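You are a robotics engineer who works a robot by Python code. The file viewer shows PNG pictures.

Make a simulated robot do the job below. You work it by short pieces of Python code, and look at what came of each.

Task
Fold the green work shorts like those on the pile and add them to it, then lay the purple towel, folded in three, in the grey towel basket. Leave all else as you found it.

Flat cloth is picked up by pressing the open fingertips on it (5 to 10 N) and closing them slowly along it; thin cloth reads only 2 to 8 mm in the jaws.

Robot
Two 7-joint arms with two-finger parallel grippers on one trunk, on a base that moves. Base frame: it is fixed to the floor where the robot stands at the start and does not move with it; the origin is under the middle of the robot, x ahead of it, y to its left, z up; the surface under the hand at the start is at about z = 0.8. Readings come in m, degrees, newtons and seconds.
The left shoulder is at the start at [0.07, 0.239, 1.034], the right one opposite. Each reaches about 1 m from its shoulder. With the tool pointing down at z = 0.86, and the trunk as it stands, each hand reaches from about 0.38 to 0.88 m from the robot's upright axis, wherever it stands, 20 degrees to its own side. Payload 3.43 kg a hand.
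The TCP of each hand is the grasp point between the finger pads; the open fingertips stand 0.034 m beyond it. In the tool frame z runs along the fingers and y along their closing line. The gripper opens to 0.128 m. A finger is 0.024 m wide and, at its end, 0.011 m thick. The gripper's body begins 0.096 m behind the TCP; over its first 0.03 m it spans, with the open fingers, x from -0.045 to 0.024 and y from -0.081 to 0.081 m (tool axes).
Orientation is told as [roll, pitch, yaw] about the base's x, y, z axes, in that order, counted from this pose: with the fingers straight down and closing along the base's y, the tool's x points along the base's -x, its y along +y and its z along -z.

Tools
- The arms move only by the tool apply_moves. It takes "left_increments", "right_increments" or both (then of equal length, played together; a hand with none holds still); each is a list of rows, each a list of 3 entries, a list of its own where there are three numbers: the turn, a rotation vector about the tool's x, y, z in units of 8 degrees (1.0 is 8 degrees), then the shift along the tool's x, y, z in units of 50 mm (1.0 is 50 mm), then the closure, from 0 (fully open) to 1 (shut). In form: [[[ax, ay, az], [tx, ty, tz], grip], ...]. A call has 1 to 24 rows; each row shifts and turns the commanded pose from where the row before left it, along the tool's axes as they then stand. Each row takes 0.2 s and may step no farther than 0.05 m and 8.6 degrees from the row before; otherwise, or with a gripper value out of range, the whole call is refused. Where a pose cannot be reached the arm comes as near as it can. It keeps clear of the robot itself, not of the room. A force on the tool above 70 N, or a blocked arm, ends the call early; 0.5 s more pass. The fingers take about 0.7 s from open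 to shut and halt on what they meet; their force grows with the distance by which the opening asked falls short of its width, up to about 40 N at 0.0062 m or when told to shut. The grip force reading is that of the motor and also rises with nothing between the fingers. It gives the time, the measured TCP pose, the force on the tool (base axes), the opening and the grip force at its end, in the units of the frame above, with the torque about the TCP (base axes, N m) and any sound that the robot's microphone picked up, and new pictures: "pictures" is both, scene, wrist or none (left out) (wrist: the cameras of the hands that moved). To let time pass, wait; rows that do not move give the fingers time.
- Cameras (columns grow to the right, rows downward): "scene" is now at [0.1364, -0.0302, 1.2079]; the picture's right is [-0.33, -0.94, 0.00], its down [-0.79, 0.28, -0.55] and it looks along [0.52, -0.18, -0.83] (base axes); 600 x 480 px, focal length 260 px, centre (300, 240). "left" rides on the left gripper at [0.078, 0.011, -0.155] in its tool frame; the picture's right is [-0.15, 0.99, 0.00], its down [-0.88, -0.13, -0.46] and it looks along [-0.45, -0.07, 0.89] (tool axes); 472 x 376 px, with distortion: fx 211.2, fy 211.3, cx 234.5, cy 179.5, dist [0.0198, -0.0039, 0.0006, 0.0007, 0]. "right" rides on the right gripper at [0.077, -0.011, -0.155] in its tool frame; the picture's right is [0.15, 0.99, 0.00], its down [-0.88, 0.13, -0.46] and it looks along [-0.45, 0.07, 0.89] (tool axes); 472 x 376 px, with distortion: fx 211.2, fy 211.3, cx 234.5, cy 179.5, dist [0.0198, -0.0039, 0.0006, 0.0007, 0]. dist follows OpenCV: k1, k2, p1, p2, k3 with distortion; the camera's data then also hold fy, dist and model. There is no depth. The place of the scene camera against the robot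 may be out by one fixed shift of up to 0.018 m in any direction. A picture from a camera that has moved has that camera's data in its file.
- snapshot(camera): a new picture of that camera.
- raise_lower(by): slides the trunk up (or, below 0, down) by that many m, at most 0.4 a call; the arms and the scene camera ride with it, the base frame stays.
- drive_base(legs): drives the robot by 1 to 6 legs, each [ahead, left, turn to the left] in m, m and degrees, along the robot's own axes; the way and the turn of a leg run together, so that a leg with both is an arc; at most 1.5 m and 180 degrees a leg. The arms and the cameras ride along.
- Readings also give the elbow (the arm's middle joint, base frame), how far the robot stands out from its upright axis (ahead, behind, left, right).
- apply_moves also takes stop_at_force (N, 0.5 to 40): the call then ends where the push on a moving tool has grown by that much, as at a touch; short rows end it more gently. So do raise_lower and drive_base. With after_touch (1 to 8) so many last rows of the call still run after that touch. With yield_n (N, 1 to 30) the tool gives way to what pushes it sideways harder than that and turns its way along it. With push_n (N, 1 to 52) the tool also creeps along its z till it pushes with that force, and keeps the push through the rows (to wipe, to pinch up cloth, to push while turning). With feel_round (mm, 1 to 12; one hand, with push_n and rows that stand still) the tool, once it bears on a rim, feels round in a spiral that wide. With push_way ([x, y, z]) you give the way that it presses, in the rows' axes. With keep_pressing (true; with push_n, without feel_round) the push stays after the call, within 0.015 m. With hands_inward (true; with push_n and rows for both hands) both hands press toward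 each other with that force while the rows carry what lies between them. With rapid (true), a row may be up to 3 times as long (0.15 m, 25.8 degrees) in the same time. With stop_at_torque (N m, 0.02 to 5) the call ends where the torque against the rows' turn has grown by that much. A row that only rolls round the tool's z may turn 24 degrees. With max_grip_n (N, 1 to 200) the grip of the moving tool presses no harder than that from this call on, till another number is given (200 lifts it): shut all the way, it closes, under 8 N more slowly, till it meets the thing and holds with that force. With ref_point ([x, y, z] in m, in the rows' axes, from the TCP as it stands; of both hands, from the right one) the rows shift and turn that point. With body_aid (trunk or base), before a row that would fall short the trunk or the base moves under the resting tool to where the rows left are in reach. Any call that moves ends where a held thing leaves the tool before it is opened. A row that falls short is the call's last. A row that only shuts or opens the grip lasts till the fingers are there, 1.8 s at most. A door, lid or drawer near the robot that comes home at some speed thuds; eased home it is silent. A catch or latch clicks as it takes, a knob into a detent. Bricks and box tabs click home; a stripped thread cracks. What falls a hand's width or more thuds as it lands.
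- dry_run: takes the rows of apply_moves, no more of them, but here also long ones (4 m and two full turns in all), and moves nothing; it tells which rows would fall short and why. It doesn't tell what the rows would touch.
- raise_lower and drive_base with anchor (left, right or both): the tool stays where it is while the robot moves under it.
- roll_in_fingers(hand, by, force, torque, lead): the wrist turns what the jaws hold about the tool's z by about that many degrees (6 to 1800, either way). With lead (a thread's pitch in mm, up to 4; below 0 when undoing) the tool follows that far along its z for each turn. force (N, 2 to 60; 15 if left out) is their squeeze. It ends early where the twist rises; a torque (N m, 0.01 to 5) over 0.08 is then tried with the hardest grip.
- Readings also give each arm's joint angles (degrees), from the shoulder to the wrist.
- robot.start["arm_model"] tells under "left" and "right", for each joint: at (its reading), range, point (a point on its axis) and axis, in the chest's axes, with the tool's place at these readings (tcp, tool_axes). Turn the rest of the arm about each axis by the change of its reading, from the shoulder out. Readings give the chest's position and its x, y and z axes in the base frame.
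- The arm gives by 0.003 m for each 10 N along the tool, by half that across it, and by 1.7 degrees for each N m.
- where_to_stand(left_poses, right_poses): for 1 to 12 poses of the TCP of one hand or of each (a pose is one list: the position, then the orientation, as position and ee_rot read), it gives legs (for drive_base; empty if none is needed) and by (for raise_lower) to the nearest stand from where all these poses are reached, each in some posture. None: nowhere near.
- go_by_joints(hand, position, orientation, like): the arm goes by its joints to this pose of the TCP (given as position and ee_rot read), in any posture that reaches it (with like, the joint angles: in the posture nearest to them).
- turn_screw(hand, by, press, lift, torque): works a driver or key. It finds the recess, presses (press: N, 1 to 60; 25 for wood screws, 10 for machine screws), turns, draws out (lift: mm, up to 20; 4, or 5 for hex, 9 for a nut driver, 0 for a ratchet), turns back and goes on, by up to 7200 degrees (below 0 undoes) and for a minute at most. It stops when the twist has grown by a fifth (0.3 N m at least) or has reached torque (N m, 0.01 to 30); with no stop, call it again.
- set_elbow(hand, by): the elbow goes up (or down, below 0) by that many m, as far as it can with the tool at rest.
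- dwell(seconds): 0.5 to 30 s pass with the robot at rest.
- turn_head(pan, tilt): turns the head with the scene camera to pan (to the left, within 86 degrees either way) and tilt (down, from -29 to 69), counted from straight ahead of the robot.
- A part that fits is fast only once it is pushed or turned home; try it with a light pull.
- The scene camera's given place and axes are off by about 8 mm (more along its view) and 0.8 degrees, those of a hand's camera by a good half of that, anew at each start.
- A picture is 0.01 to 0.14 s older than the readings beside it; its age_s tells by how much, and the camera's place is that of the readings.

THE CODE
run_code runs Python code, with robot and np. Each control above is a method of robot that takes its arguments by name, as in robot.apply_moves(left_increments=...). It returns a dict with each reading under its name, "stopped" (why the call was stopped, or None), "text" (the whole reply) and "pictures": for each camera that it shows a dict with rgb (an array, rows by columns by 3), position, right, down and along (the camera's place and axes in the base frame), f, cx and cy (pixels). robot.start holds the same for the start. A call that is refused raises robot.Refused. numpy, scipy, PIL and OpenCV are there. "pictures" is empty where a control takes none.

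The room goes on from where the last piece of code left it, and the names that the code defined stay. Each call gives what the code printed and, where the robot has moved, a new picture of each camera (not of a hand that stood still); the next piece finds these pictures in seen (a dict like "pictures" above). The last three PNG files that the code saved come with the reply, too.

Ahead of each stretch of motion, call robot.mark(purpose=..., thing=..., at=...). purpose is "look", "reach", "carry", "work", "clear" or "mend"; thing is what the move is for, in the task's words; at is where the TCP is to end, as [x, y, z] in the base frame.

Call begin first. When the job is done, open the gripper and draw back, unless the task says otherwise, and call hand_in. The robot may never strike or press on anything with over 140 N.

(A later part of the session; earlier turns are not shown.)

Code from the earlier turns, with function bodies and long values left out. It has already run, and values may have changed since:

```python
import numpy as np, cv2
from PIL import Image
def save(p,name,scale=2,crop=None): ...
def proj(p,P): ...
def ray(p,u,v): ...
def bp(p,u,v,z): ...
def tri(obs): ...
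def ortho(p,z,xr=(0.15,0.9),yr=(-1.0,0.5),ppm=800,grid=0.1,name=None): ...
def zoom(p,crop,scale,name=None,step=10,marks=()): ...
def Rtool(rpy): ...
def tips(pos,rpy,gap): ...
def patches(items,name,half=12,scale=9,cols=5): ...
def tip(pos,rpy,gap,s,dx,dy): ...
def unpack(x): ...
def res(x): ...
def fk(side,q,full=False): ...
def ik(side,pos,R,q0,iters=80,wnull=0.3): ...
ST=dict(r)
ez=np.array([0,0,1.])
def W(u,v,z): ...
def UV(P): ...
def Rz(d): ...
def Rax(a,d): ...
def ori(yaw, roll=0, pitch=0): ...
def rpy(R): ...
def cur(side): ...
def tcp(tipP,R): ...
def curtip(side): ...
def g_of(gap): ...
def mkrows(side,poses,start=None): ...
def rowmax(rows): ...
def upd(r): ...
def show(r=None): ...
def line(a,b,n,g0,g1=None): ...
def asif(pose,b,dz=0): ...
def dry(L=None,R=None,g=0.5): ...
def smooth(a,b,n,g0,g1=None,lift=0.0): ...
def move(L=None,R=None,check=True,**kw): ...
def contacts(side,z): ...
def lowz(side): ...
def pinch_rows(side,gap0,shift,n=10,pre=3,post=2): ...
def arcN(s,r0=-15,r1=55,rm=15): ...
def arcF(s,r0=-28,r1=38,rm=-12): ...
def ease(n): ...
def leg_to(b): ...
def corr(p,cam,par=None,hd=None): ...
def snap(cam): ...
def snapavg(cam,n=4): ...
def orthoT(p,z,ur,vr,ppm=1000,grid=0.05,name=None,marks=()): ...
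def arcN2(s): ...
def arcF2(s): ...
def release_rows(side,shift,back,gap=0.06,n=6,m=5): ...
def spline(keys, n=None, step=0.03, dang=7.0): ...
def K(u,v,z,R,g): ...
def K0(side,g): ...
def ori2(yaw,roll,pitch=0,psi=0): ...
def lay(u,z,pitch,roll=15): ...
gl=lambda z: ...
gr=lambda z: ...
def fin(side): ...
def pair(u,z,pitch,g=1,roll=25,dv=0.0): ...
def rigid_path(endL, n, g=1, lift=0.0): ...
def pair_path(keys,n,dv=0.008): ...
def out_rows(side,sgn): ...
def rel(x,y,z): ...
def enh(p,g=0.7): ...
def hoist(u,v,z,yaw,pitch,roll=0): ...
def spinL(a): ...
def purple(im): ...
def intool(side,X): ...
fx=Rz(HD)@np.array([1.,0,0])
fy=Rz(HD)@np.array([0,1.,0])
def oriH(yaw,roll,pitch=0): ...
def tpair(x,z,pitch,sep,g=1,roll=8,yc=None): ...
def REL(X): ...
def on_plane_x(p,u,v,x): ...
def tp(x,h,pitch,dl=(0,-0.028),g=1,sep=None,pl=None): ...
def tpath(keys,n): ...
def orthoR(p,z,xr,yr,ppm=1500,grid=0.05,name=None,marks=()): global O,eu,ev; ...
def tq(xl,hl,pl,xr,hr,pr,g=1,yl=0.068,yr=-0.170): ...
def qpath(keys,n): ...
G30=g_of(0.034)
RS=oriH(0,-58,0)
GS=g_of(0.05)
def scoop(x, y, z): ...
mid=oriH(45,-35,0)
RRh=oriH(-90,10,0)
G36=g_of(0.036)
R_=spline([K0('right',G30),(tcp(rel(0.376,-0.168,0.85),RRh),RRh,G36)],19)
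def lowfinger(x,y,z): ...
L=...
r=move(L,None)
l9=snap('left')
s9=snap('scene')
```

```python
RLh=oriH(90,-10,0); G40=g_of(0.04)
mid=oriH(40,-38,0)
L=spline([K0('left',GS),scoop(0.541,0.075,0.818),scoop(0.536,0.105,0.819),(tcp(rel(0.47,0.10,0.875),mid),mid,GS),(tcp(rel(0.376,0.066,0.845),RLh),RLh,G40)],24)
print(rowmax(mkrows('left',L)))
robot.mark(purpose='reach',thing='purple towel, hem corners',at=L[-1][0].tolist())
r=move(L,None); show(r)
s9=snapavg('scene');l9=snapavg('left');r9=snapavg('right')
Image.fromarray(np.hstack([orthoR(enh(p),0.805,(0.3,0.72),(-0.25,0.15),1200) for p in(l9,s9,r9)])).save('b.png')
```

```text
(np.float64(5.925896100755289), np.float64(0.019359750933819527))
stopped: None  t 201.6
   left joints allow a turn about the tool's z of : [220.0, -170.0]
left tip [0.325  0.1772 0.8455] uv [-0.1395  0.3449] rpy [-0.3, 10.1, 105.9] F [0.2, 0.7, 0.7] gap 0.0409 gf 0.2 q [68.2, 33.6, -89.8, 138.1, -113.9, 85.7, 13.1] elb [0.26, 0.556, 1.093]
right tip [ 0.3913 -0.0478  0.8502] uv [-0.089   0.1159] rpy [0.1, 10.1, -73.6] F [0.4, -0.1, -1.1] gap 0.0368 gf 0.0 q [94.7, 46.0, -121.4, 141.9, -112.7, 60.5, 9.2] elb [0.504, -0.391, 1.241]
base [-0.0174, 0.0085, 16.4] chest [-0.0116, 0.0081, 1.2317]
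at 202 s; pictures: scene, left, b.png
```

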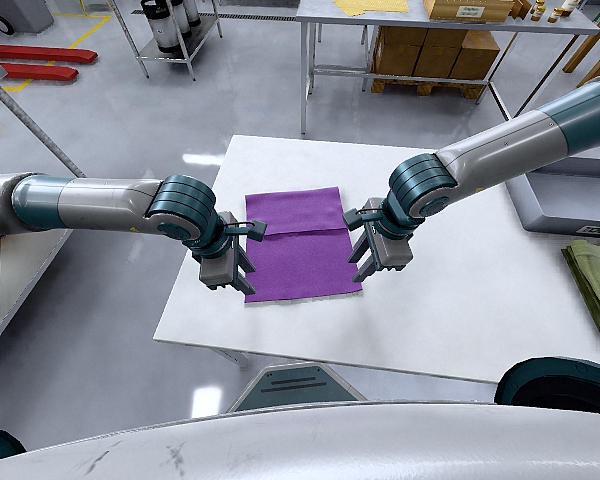

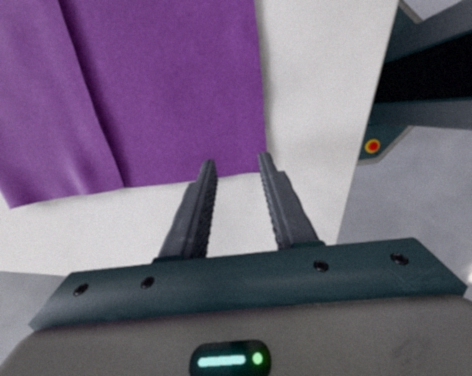

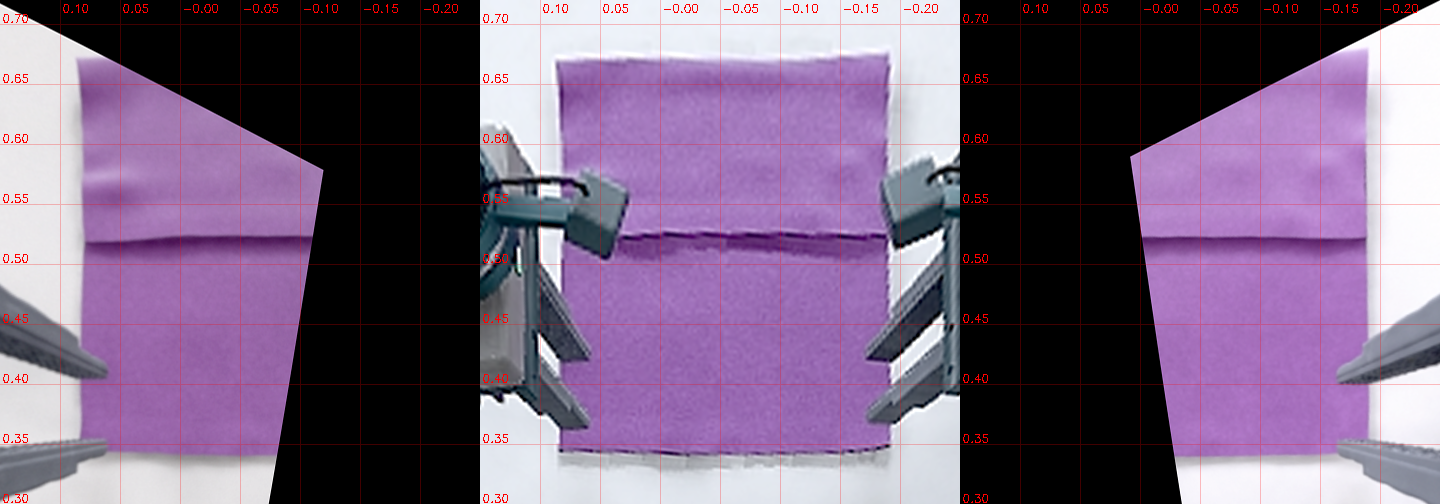

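```python
HD=ST['robot x, y, heading'][2]
def hp(x,h,pitch,g=1,dxr=0.0):
    a=oriH(90,-10,pitch);b=oriH(-90,10,pitch)
    return (tcp(rel(x,0.064,0.8+h),a),a,g),(tcp(rel(x+dxr,-0.171,0.8+h),b),b,g)
keys=[(0.40,0.037,-2),(0.44,0.08,-8),(0.50,0.114,-17),(0.555,0.082,-27),(0.59,0.047,-33),(0.603,0.028,-35)]
a,b=hp(0.373,0.0065,0,G40)
t=dry([a]+[hp(*k)[0] for k in keys],[b]+[hp(*k)[1] for k in keys]);print(t)
if 'short' not in t:
    robot.mark(purpose='reach',thing='purple towel, hem corners',at=b[0].tolist())
    r=move(spline([K0('left',G40),a],5),spline([K0('right',G40),b],5)); show(r)
    r=move(pinch_rows('left',0.04,0.016*fx,n=7,pre=4,post=3),pinch_rows('right',0.04,0.016*fx,n=7,pre=4,post=3),push_n=7); show(r)
    l9=snap('left');r9=snap('right')
    Image.fromarray(np.hstack([zoom(enh(l9,0.7),(180,90,300,210),5),zoom(enh(r9,0.7),(170,80,290,200),5)])).save('a.png')
```

```text
every row is in reach
stopped: None  t 203.0
   left joints allow a turn about the tool's z of : [220.0, -180.0]
   right joints allow a turn about the tool's z of : [170.0, -190.0]
left tip [0.322  0.1753 0.8065] uv [-0.1426  0.3433] rpy [0.3, 9.9, 106.4] F [0.1, 0.2, 2.0] gap 0.0409 gf 0.0 q [64.7, 33.6, -93.0, 135.3, -118.9, 83.4, 11.8] elb [0.25, 0.553, 1.071]
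right tip [ 0.3885 -0.0503  0.8066] uv [-0.0919  0.1135] rpy [0.0, 10.2, -73.6] F [0.2, -0.1, 0.2] gap 0.0397 gf 0.1 q [89.1, 45.4, -123.6, 139.2, -119.8, 59.0, 10.0] elb [0.505, -0.388, 1.209]
base [-0.0174, 0.0085, 16.3] chest [-0.0118, 0.0082, 1.2322]
stopped: None  t 206.0
   left_mean force : [-2.07, -0.14, 7.29]
   right_mean force : [-2.47, -1.11, 7.47]
   left joints allow a turn about the tool's z of : [210.0, -180.0]
   right joints allow a turn about the tool's z of : [180.0, -190.0]
left tip [0.3365 0.1789 0.8053] uv [-0.1279  0.3458] rpy [0.4, 9.9, 106.4] F [-2.2, 0.4, 7.3] gap 0.0058 gf 6.3 q [65.2, 33.6, -92.4, 132.7, -117.4, 82.4, 9.2] elb [0.251, 0.554, 1.074]
right tip [ 0.4028 -0.0455  0.805 ] uv [-0.0773  0.1174] rpy [0.0, 10.1, -73.6] F [-3.0, -0.9, 7.3] gap 0.0058 gf 7.4 q [89.4, 45.0, -123.0, 136.6, -117.5, 58.1, 7.4] elb [0.507, -0.385, 1.211]
base [-0.0175, 0.0085, 16.4] chest [-0.0132, 0.0081, 1.2322]
at 206 s; pictures: scene, right, left, a.png
```

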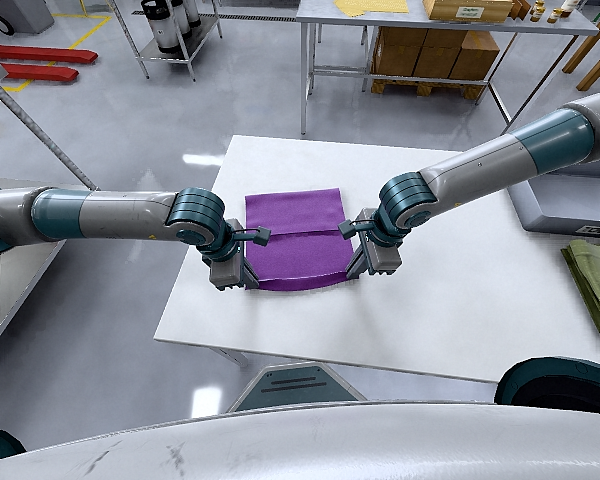

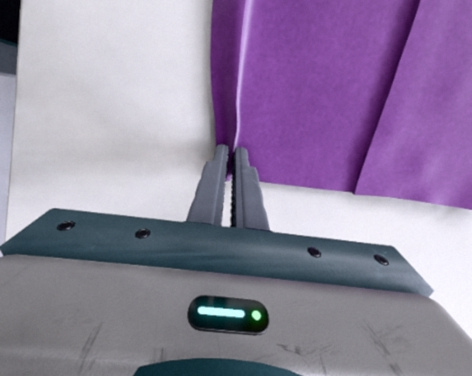

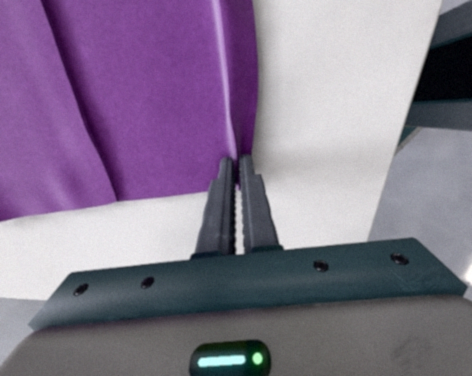

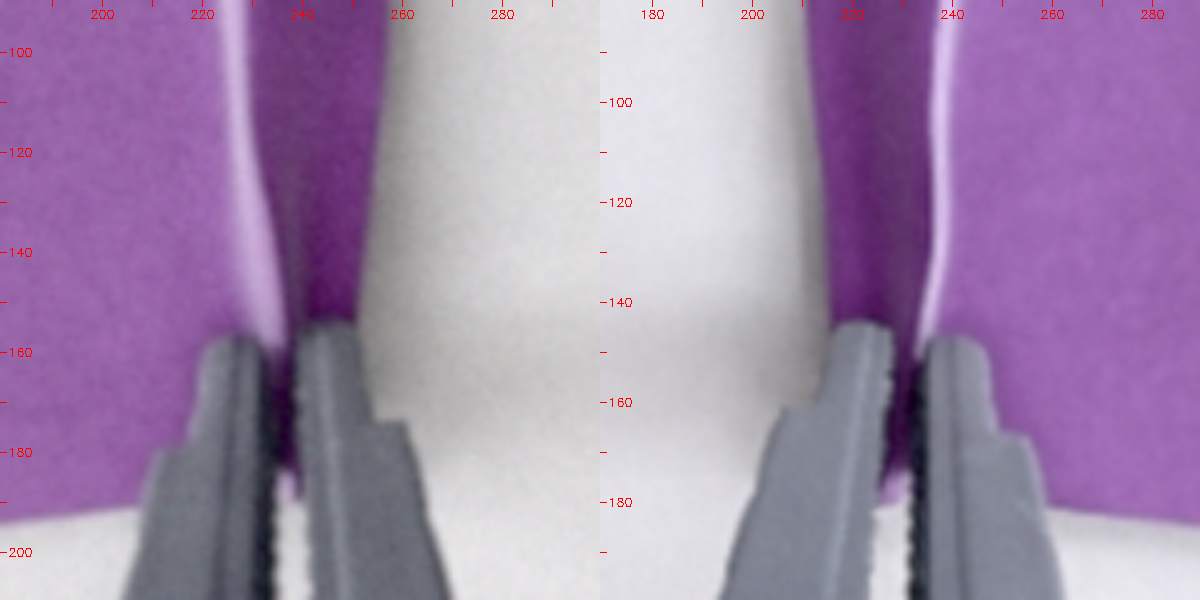

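```python
L=spline([K0('left',1)]+[hp(*k)[0] for k in keys],22);R_=spline([K0('right',1)]+[hp(*k)[1] for k in keys],22)
robot.mark(purpose='work',thing='purple towel, second fold',at=R_[-1][0].tolist())
r=move(L,R_); show(r)
s9=snap('scene');l9=snap('left');r9=snap('right')
zoom(enh(s9,0.7),(220,150,370,280),7,'a.png')
Image.fromarray(np.hstack([orthoR(enh(p),0.812,(0.42,0.74),(-0.25,0.15),1200) for p in(l9,s9,r9)])).save('b.png')
```

```text
stopped: None  t 210.9
   left joints allow a turn about the tool's z of : [120.0, -220.0]
   right joints allow a turn about the tool's z of : [240.0, -120.0]
left tip [0.5433 0.2415 0.8265] uv [0.0827 0.3939] rpy [35.3, 8.1, 112.1] F [-1.3, -1.6, 1.4] gap 0.0055 gf 5.5 q [72.5, 13.3, -83.7, 53.6, -74.8, 101.0, -45.6] elb [0.355, 0.435, 1.106]
right tip [0.6099 0.016  0.8254] uv [0.1335 0.1643] rpy [-35.4, 8.4, -79.4] F [2.9, 1.6, 0.1] gap 0.0055 gf 5.9 q [84.2, 21.1, -112.5, 57.0, -53.0, 90.4, -57.9] elb [0.544, -0.21, 1.177]
base [-0.0174, 0.0085, 16.3] chest [-0.0095, 0.0089, 1.2305]
at 211 s; pictures: scene, right, left, a.png, b.png
```

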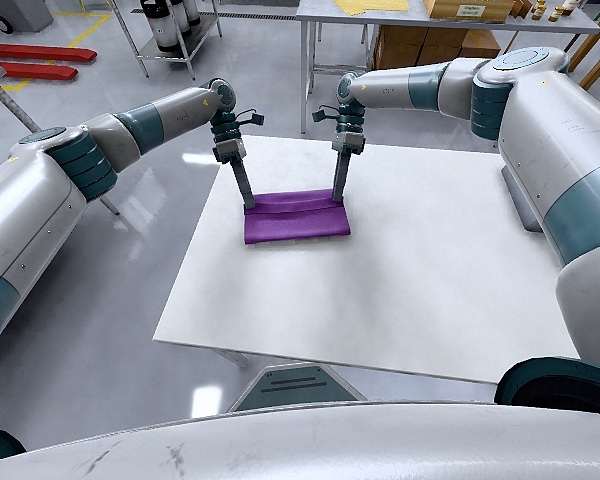

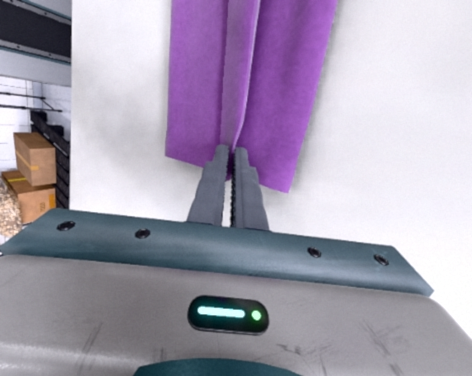

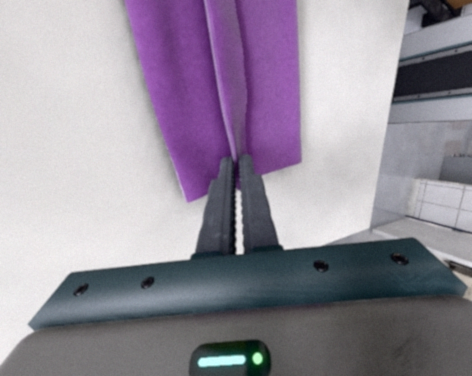

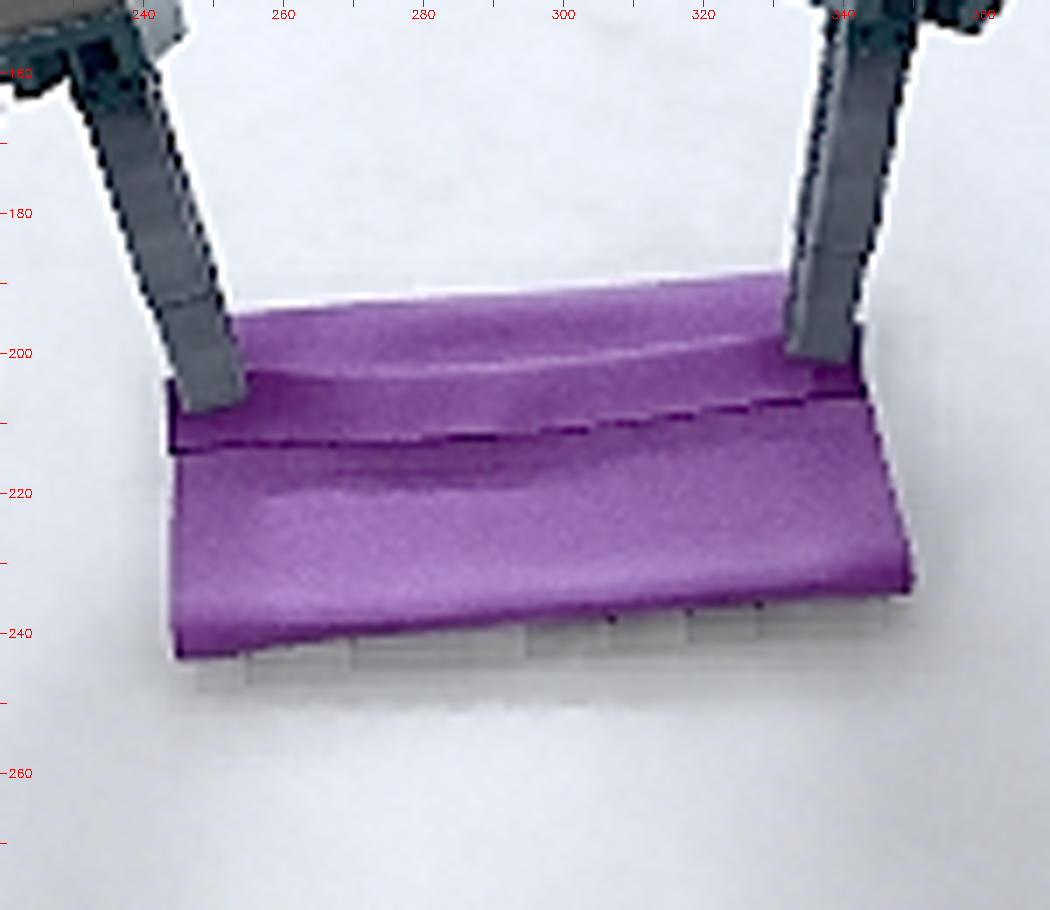

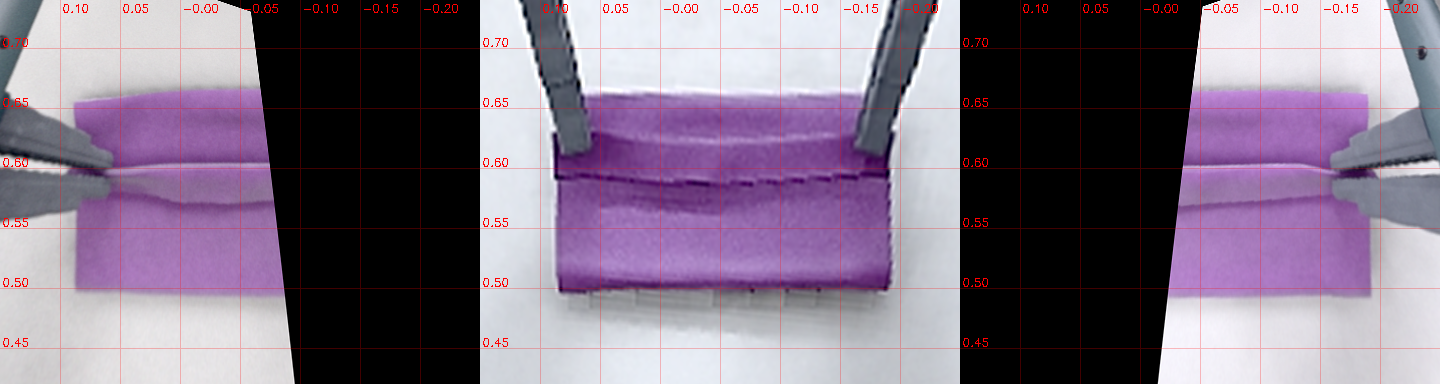

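```python
G56=g_of(0.056)
a=hp(0.608,0.027,-35); b=hp(0.606,0.040,-33,G56)
L=line(cur('left'),a[0],2,1)+line(a[0],b[0],5,0.95,G56)+[b[0]]*2
R_=line(cur('right'),a[1],2,1)+line(a[1],b[1],5,0.95,G56)+[b[1]]*2
robot.mark(purpose='clear',thing='purple towel, second fold',at=b[1][0].tolist())
r=move(L,R_); show(r)
s9=snap('scene');l9=snap('left');r9=snap('right')
zoom(enh(s9,0.7),(220,150,370,280),7,'a.png')
Image.fromarray(np.hstack([orthoR(enh(p),0.815,(0.42,0.74),(-0.25,0.15),1200) for p in(l9,s9,r9)])).save('b.png')
```

```text
stopped: None  t 213.7
   left_mean force : [-0.97, -1.43, 1.21]
   right_mean force : [2.15, 1.09, -0.39]
   left joints allow a turn about the tool's z of : [120.0, -220.0]
   right joints allow a turn about the tool's z of : [240.0, -120.0]
left tip [0.546  0.2404 0.8402] uv [0.0854 0.3926] rpy [33.5, 8.3, 111.9] F [-1.2, -1.2, 1.5] gap 0.0563 gf 0.2 q [73.5, 14.5, -83.3, 56.9, -75.0, 100.3, -43.6] elb [0.353, 0.443, 1.114]
right tip [0.6125 0.0138 0.8399] uv [0.136  0.1619] rpy [-33.7, 7.9, -79.2] F [2.3, 1.0, -0.5] gap 0.056 gf 0.1 q [86.1, 22.5, -112.4, 60.3, -53.9, 89.4, -55.8] elb [0.546, -0.22, 1.191]
base [-0.0174, 0.0085, 16.3] chest [-0.0097, 0.0089, 1.2304]
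at 214 s; pictures: scene, right, left, a.png, b.png
```

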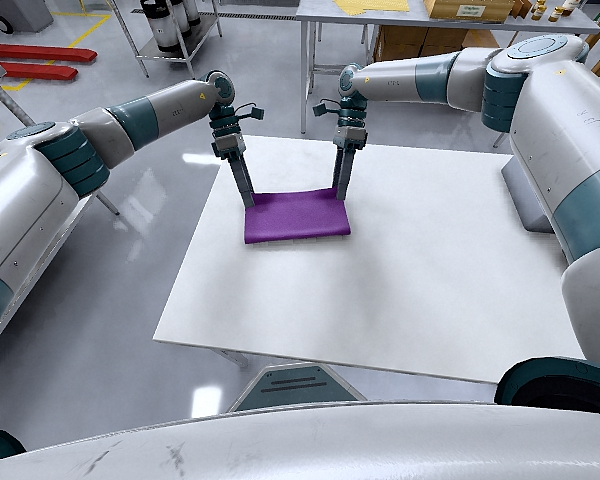

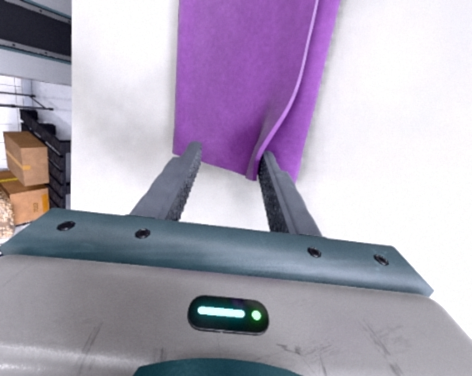

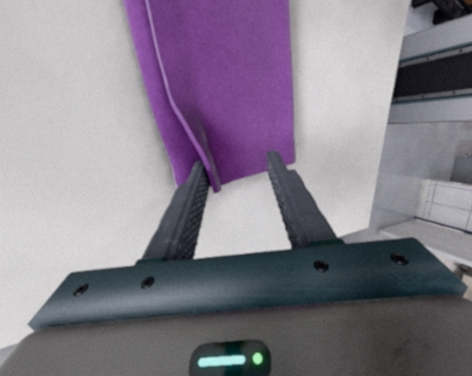

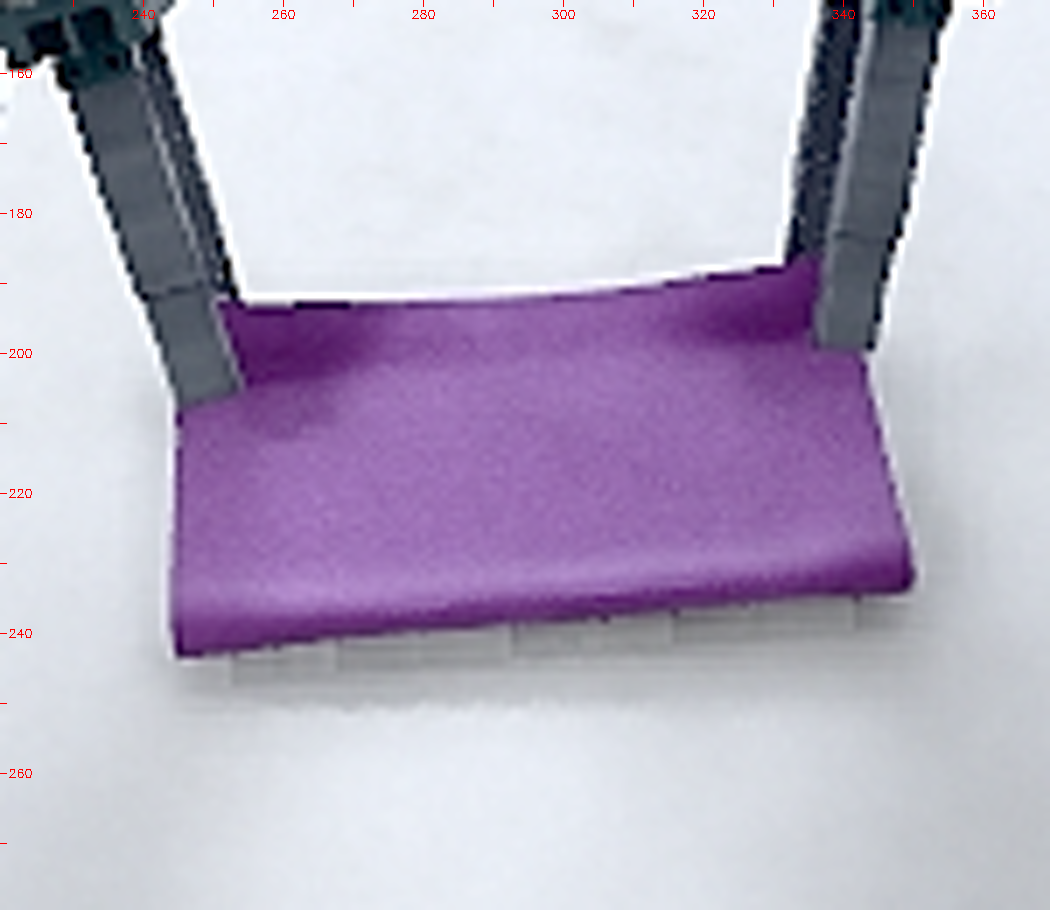

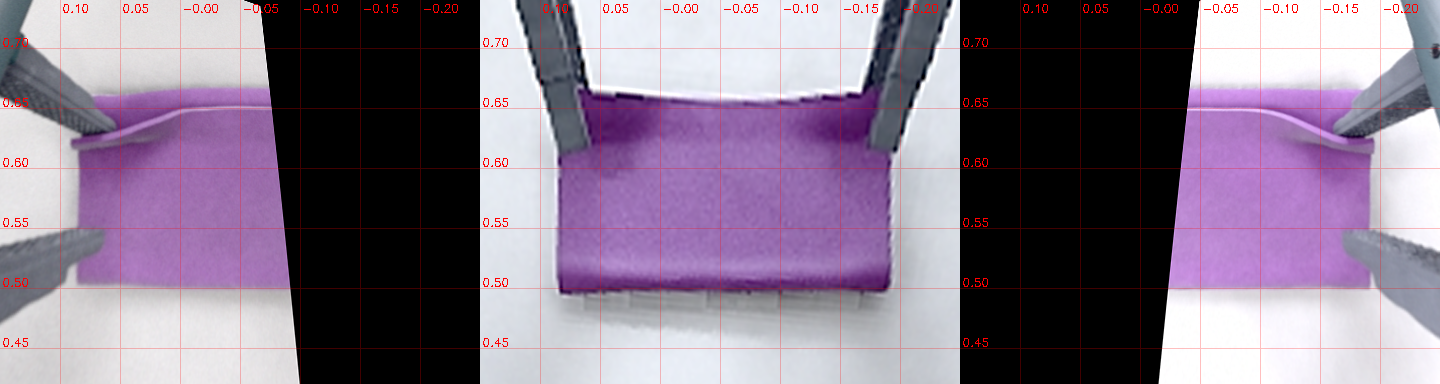

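```python
def ends(sep,h,g=1,xc=0.58,yc=-0.0525,pl=12,pr=-12,roll=0):
    a=oriH(0,-roll,pl);b=oriH(0,roll,pr)
    return (tcp(rel(xc,yc+sep/2,0.8+h),a),a,g),(tcp(rel(xc,yc-sep/2,0.8+h),b),b,g)
def basket(sep,z,g=1,pl=12,pr=-12,uc=0.2245,vc=-0.527,roll=0):
    a=ori2(0,-roll,pl);b=ori2(0,roll,pr)
    return (tcp(W(uc,vc+sep/2,z),a),a,g),(tcp(W(uc,vc-sep/2,z),b),b,g)
up=hp(0.63,0.09,-20,G56)
for pl,pr in [(0,0),(8,-8),(12,-12),(20,-5),(-12,12),(18,-18)]:
    ps=[ends(0.26,0.08,pl=pl,pr=pr),ends(0.199,0.012,pl=pl,pr=pr),ends(0.18,0.012,pl=pl,pr=pr),ends(0.165,0.012,pl=pl,pr=pr),ends(0.15,0.012,pl=pl,pr=pr)]
    t=dry([up[0]]+[p[0] for p in ps],[up[1]]+[p[1] for p in ps],0.6)
    print(pl,pr,[x[:120] for x in t.split('\n')])
```

```text
0 0 ['every row is in reach']
8 -8 ['every row is in reach']
12 -12 ['every row is in reach']
20 -5 ['every row is in reach']
-12 12 ['every row is in reach']
18 -18 ['every row is in reach']
at 214 s; pictures: scene
```

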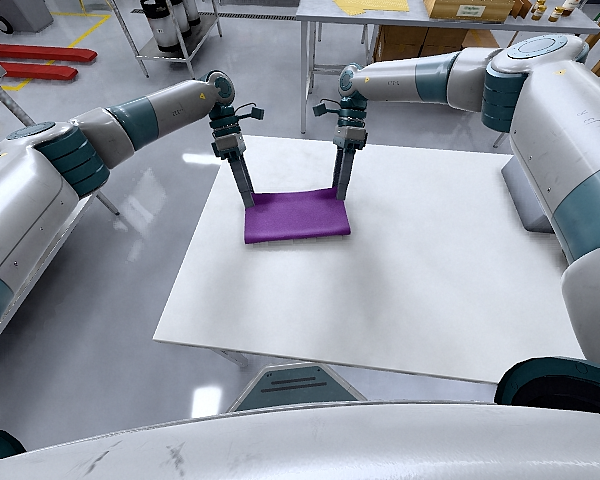

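```python
seps=[0.2,0.17,0.16,0.15,0.14,0.13,0.12,0.11]
ps=[ends(s,0.012,pl=0,pr=0) for s in seps]
print(dry([up[0]]+[p[0] for p in ps],[up[1]]+[p[1] for p in ps],0.6))
for E in [(0.03,-0.62,3),(0.0,-0.64,4)]:
    ps=[basket(0.165,z,pl=0,pr=0) for z in(0.97,0.9,0.815)]+[basket(0.2,0.815,pl=0,pr=0),basket(0.22,0.97,pl=0,pr=0)]
    e0=ends(0.2,0.15,pl=0,pr=0)
    print(E,dry([up[0],e0[0]]+[asif(p[0][:2],E) for p in ps],[up[1],e0[1]]+[asif(p[1][:2],E) for p in ps],0.8))
```

```text
every row is in reach
(0.03, -0.62, 3) every row is in reach
(0.0, -0.64, 4) every row is in reach
at 214 s; pictures: scene
```

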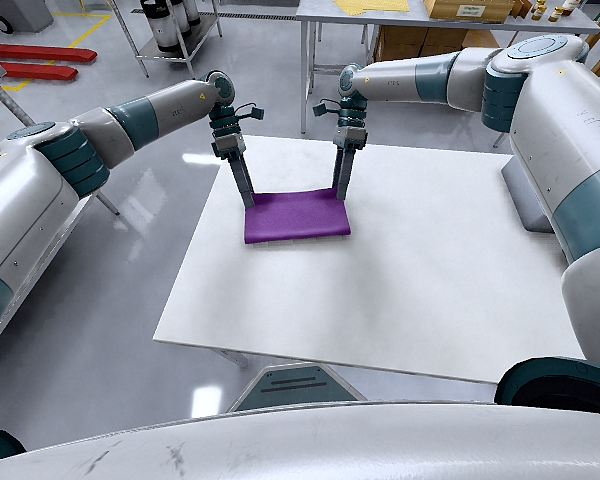

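```python
G52=g_of(0.052)
u1=hp(0.628,0.062,-28,G56); 
mL=oriH(50,-8,-12);mR=oriH(-50,8,-12)
e0=ends(0.205,0.055,G52,pl=0,pr=0)
L=spline([K0('left',G56),u1[0],(tcp(rel(0.612,0.072,0.89),mL),mL,G52),e0[0]],19)
R_=spline([K0('right',G56),u1[1],(tcp(rel(0.612,-0.177,0.89),mR),mR,G52),e0[1]],19)
print(rowmax(mkrows('left',L)))
robot.mark(purpose='reach',thing='purple towel, folded, both ends',at=e0[1][0].tolist())
r=move(L,R_); show(r)
s9=snapavg('scene');l9=snapavg('left');r9=snapavg('right')
zoom(enh(s9,0.7),(220,130,380,280),6,'a.png')
Image.fromarray(np.hstack([orthoR(enh(p),0.811,(0.44,0.72),(-0.24,0.14),1300,grid=0.02) for p in(l9,r9)])).save('b.png')
```

```text
(np.float64(6.863376493728016), np.float64(0.016773943971895126))
stopped: None  t 218.2
   left joints allow a turn about the tool's z of : [70.0, -280.0]
   right joints allow a turn about the tool's z of : [280.0, -60.0]
left tip [0.5244 0.2189 0.8556] uv [0.0623 0.3727] rpy [0.0, -0.2, 16.5] F [0.6, 0.5, 0.6] gap 0.0534 gf 0.0 q [78.4, 22.6, -89.9, 100.2, -101.8, 87.5, -101.9] elb [0.33, 0.498, 1.149]
right tip [0.5827 0.0225 0.8557] uv [0.1069 0.1727] rpy [0.4, -0.2, 16.2] F [-0.1, 0.2, -0.6] gap 0.0528 gf 0.1 q [94.3, 32.7, -112.5, 105.5, -92.2, 69.2, -107.4] elb [0.538, -0.295, 1.247]
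base [-0.0174, 0.0085, 16.3] chest [-0.0104, 0.0087, 1.2307]
at 218 s; pictures: scene, right, left, a.png, b.png
```

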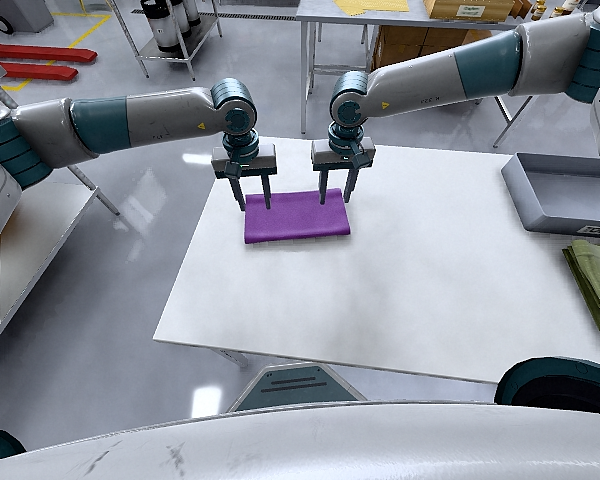

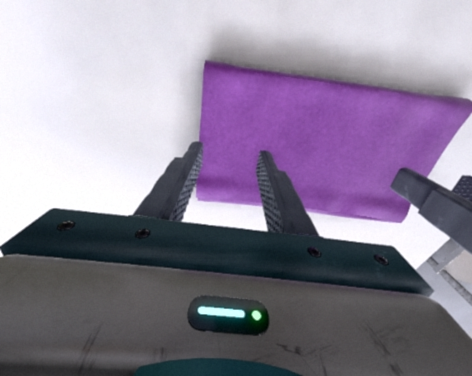

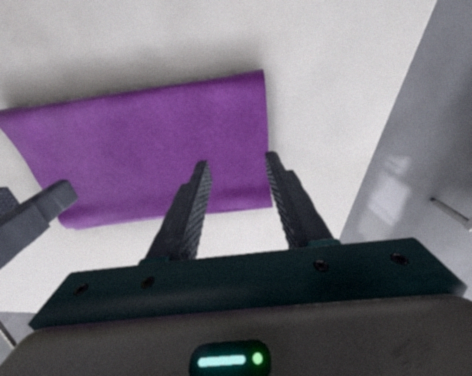

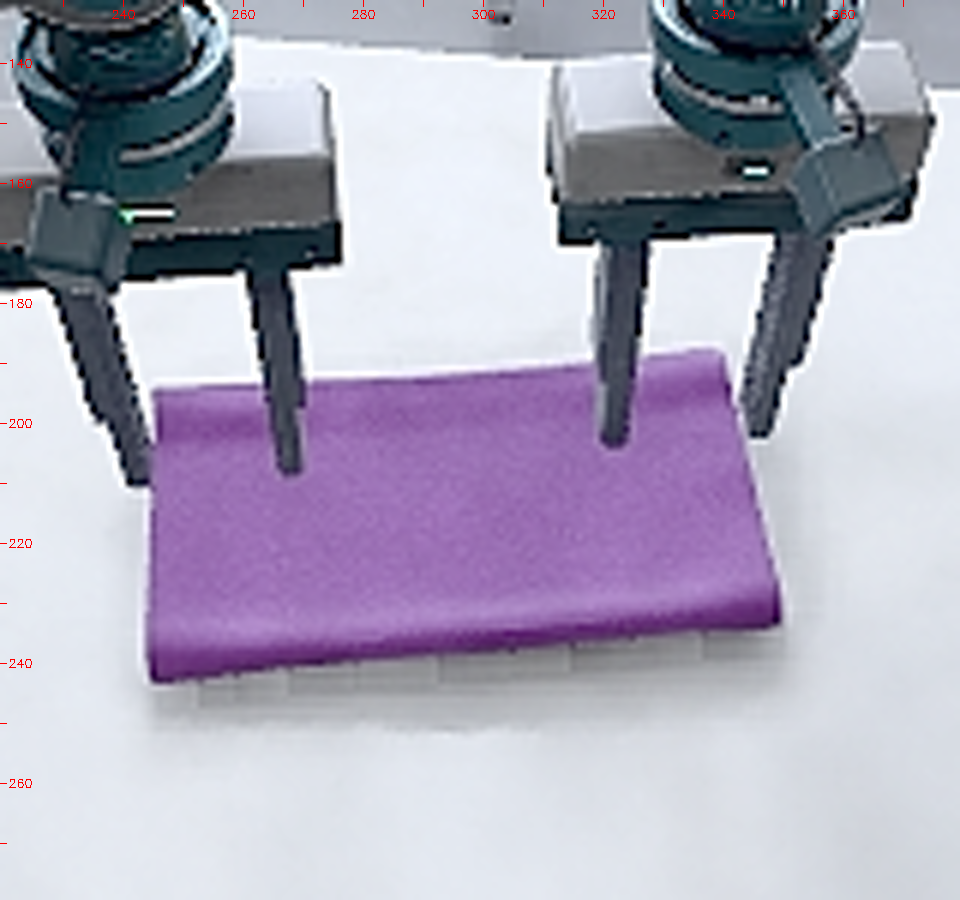

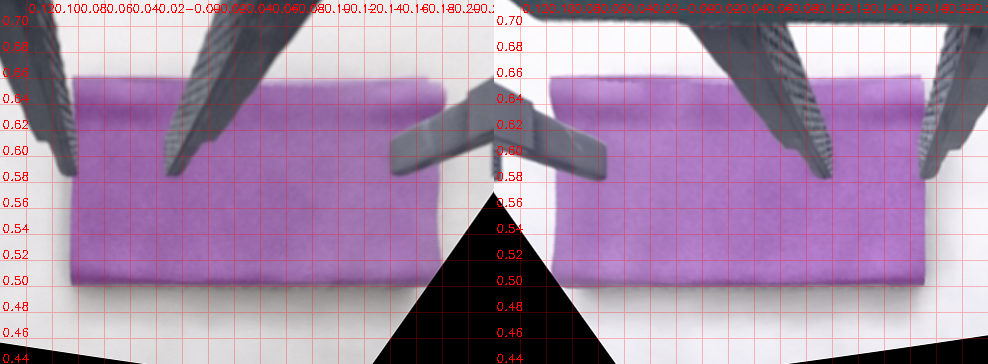

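```python
G58=g_of(0.058)
e1=ends(0.193,0.0125,G58,pl=0,pr=0)
robot.mark(purpose='reach',thing='purple towel, folded, both ends',at=e1[1][0].tolist())
r=move(spline([K0('left',G52),e1[0]],6),spline([K0('right',G52),e1[1]],6)); show(r)
def pinch2(side,sgn):
    p,R=cur(side); out=[(p,R,G58)]*4
    for g in (0.052,0.046,0.04,0.034,0.028,0.022,0.016,0.008,0,0,0,0):
        out.append((p+sgn*fy*0.018*min(1,(0.058-g)/0.04),R,g_of(g)))
    return out
r=move(pinch2('left',-1),pinch2('right',1),push_n=7); show(r); print(lowz('left'),lowz('right'))
s9=snap('scene');zoom(enh(s9,0.7),(220,130,380,280),6,'a.png')
```

```text
stopped: None  t 220.3
   left joints allow a turn about the tool's z of : [70.0, -290.0]
   right joints allow a turn about the tool's z of : [280.0, -60.0]
left tip [0.5267 0.2135 0.8126] uv [0.0643 0.3672] rpy [0.0, -0.2, 16.1] F [0.2, 1.6, 3.3] gap 0.0563 gf 0.0 q [74.8, 21.3, -92.0, 97.1, -105.4, 84.3, -103.3] elb [0.33, 0.488, 1.127]
right tip [0.5812 0.0287 0.8128] uv [0.1057 0.179 ] rpy [-0.1, 0.1, 16.2] F [0.9, -0.7, 1.3] gap 0.0577 gf 0.2 q [90.1, 30.4, -114.1, 102.4, -95.6, 66.6, -106.8] elb [0.541, -0.279, 1.223]
base [-0.0174, 0.0085, 16.3] chest [-0.0109, 0.0085, 1.235]
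stopped: None  t 223.6
   left_mean force : [0.33, 0.76, 8.1]
   right_mean force : [0.07, -1.0, 7.92]
   left joints allow a turn about the tool's z of : [70.0, -290.0]
   right joints allow a turn about the tool's z of : [280.0, -60.0]
left tip [0.5327 0.1956 0.812 ] uv [0.069  0.3489] rpy [-0.2, -0.3, 16.0] F [0.0, 0.5, 7.6] gap 0.0142 gf 37.0 q [74.7, 19.0, -92.0, 95.4, -105.6, 84.3, -102.8] elb [0.339, 0.473, 1.125]
right tip [0.5761 0.0461 0.811 ] uv [0.1019 0.1967] rpy [-0.1, 0.1, 16.3] F [-0.2, -1.0, 7.3] gap 0.0096 gf 39.3 q [89.4, 28.3, -113.5, 101.3, -95.6, 66.9, -105.7] elb [0.543, -0.263, 1.218]
base [-0.0174, 0.0085, 16.3] chest [-0.0118, 0.0083, 1.2349]
0.8118746617098572 0.8109515834832465
at 224 s; pictures: scene, right, left, a.png
```

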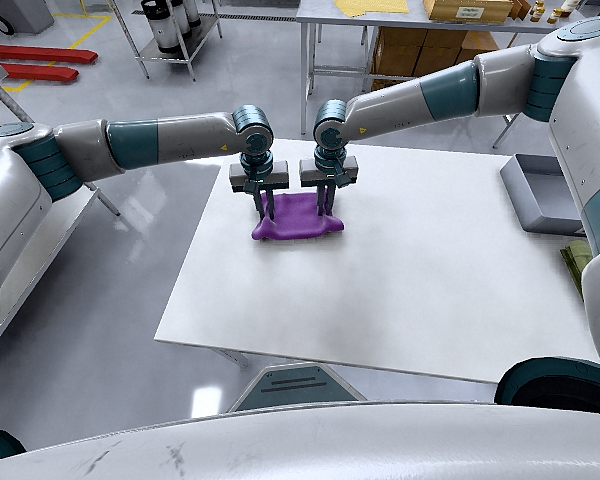

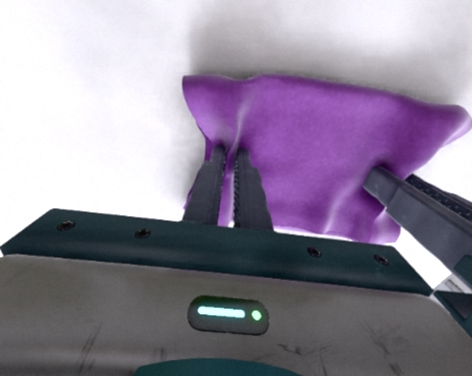

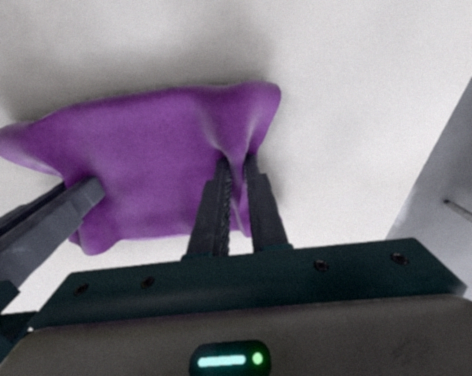

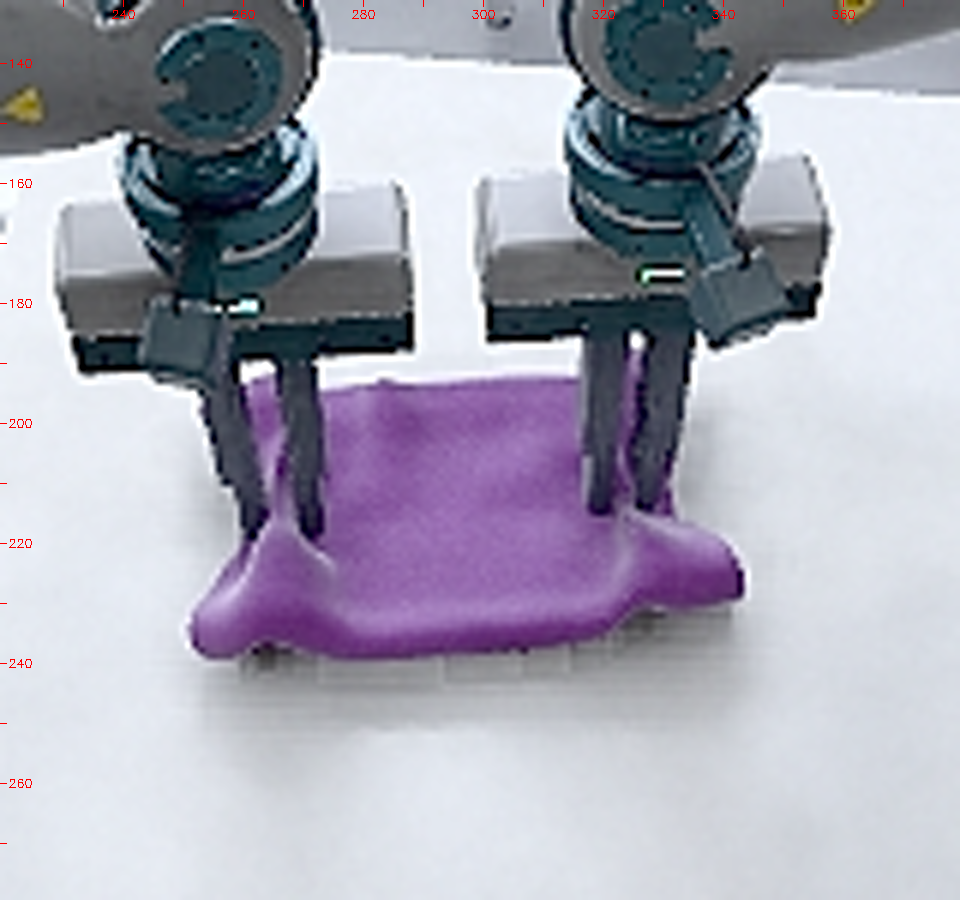

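```python
pl_,Rl=cur('left');pr_,Rr=cur('right')
robot.mark(purpose='carry',thing='purple towel to the grey towel basket',at=(pr_+0.15*ez).tolist())
r=move(spline([K0('left',1),(pl_+0.15*ez,Rl,1)],12),spline([K0('right',1),(pr_+0.15*ez,Rr,1)],12)); show(r)
s9=snap('scene');l9=snap('left');r9=snap('right');zoom(enh(s9,0.7),(220,110,380,240),6,'a.png')
```

```text
stopped: None  t 226.6
   left joints allow a turn about the tool's z of : [70.0, -270.0]
   right joints allow a turn about the tool's z of : [290.0, -60.0]
left tip [0.5331 0.1955 0.9591] uv [0.0694 0.3487] rpy [-0.2, -0.2, 16.0] F [0.8, -3.3, -0.1] gap 0.0133 gf 33.5 q [86.1, 19.7, -84.8, 100.2, -93.3, 94.2, -100.1] elb [0.349, 0.482, 1.207]
right tip [0.5749 0.0471 0.9571] uv [0.1007 0.1978] rpy [0.2, 0.2, 16.3] F [-0.9, 3.1, -0.9] gap 0.0087 gf 36.4 q [102.1, 30.9, -107.2, 106.4, -83.0, 76.6, -106.9] elb [0.534, -0.283, 1.303]
base [-0.0174, 0.0085, 16.3] chest [-0.0103, 0.0087, 1.2321]
at 227 s; pictures: scene, right, left, a.png
```

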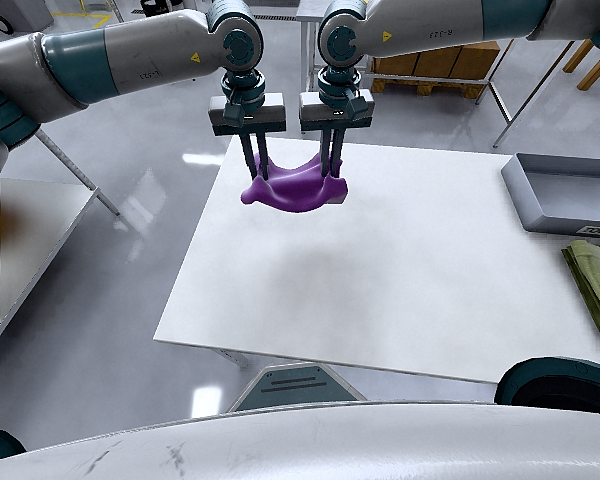

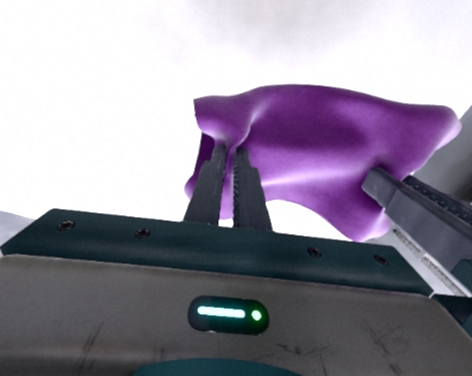

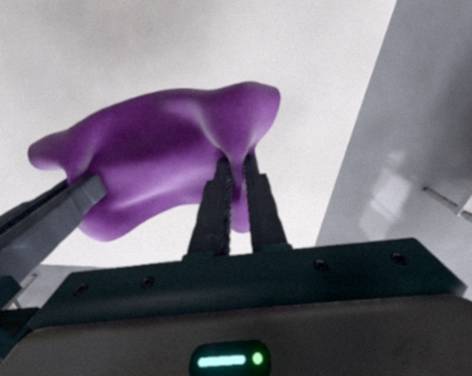

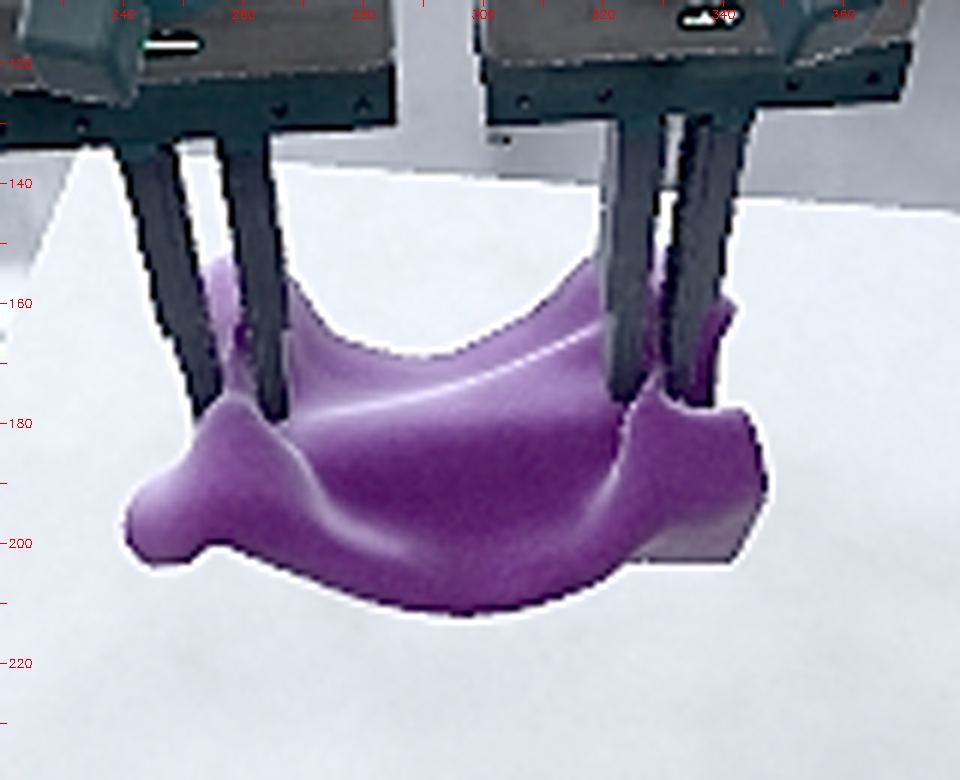

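```python
E=(0.01,-0.63,4.0)
robot.mark(purpose='carry',thing='purple towel to the grey towel basket',at=W(0.2245,-0.604,0.85).tolist())
r=robot.drive_base(legs=[leg_to(E)]); show(r)
s10=snapavg('scene');l10=snapavg('left');r10=snapavg('right')
zoom(enh(s10,0.8),(200,100,420,330),4,'a.png')
```

```text
stopped: None  t 230.3
left tip [ 0.5868 -0.5523  0.9585] uv [ 0.0711 -0.401 ] rpy [-0.4, -0.2, 3.9] F [0.2, -3.3, 0.1] gap 0.0128 gf 33.2 q [86.0, 19.8, -84.7, 100.1, -93.4, 94.1, -99.8] elb [0.469, -0.233, 1.207]
right tip [ 0.5953 -0.706   0.9574] uv [ 0.0688 -0.555 ] rpy [0.1, 0.2, 4.0] F [-1.3, 3.9, -0.8] gap 0.0084 gf 35.5 q [102.1, 30.9, -107.1, 106.4, -82.9, 76.6, -107.2] elb [0.484, -1.02, 1.303]
base [0.0094, -0.6179, 4.0] chest [0.0156, -0.6168, 1.2321]
at 230 s; pictures: scene, right, left, a.png
```

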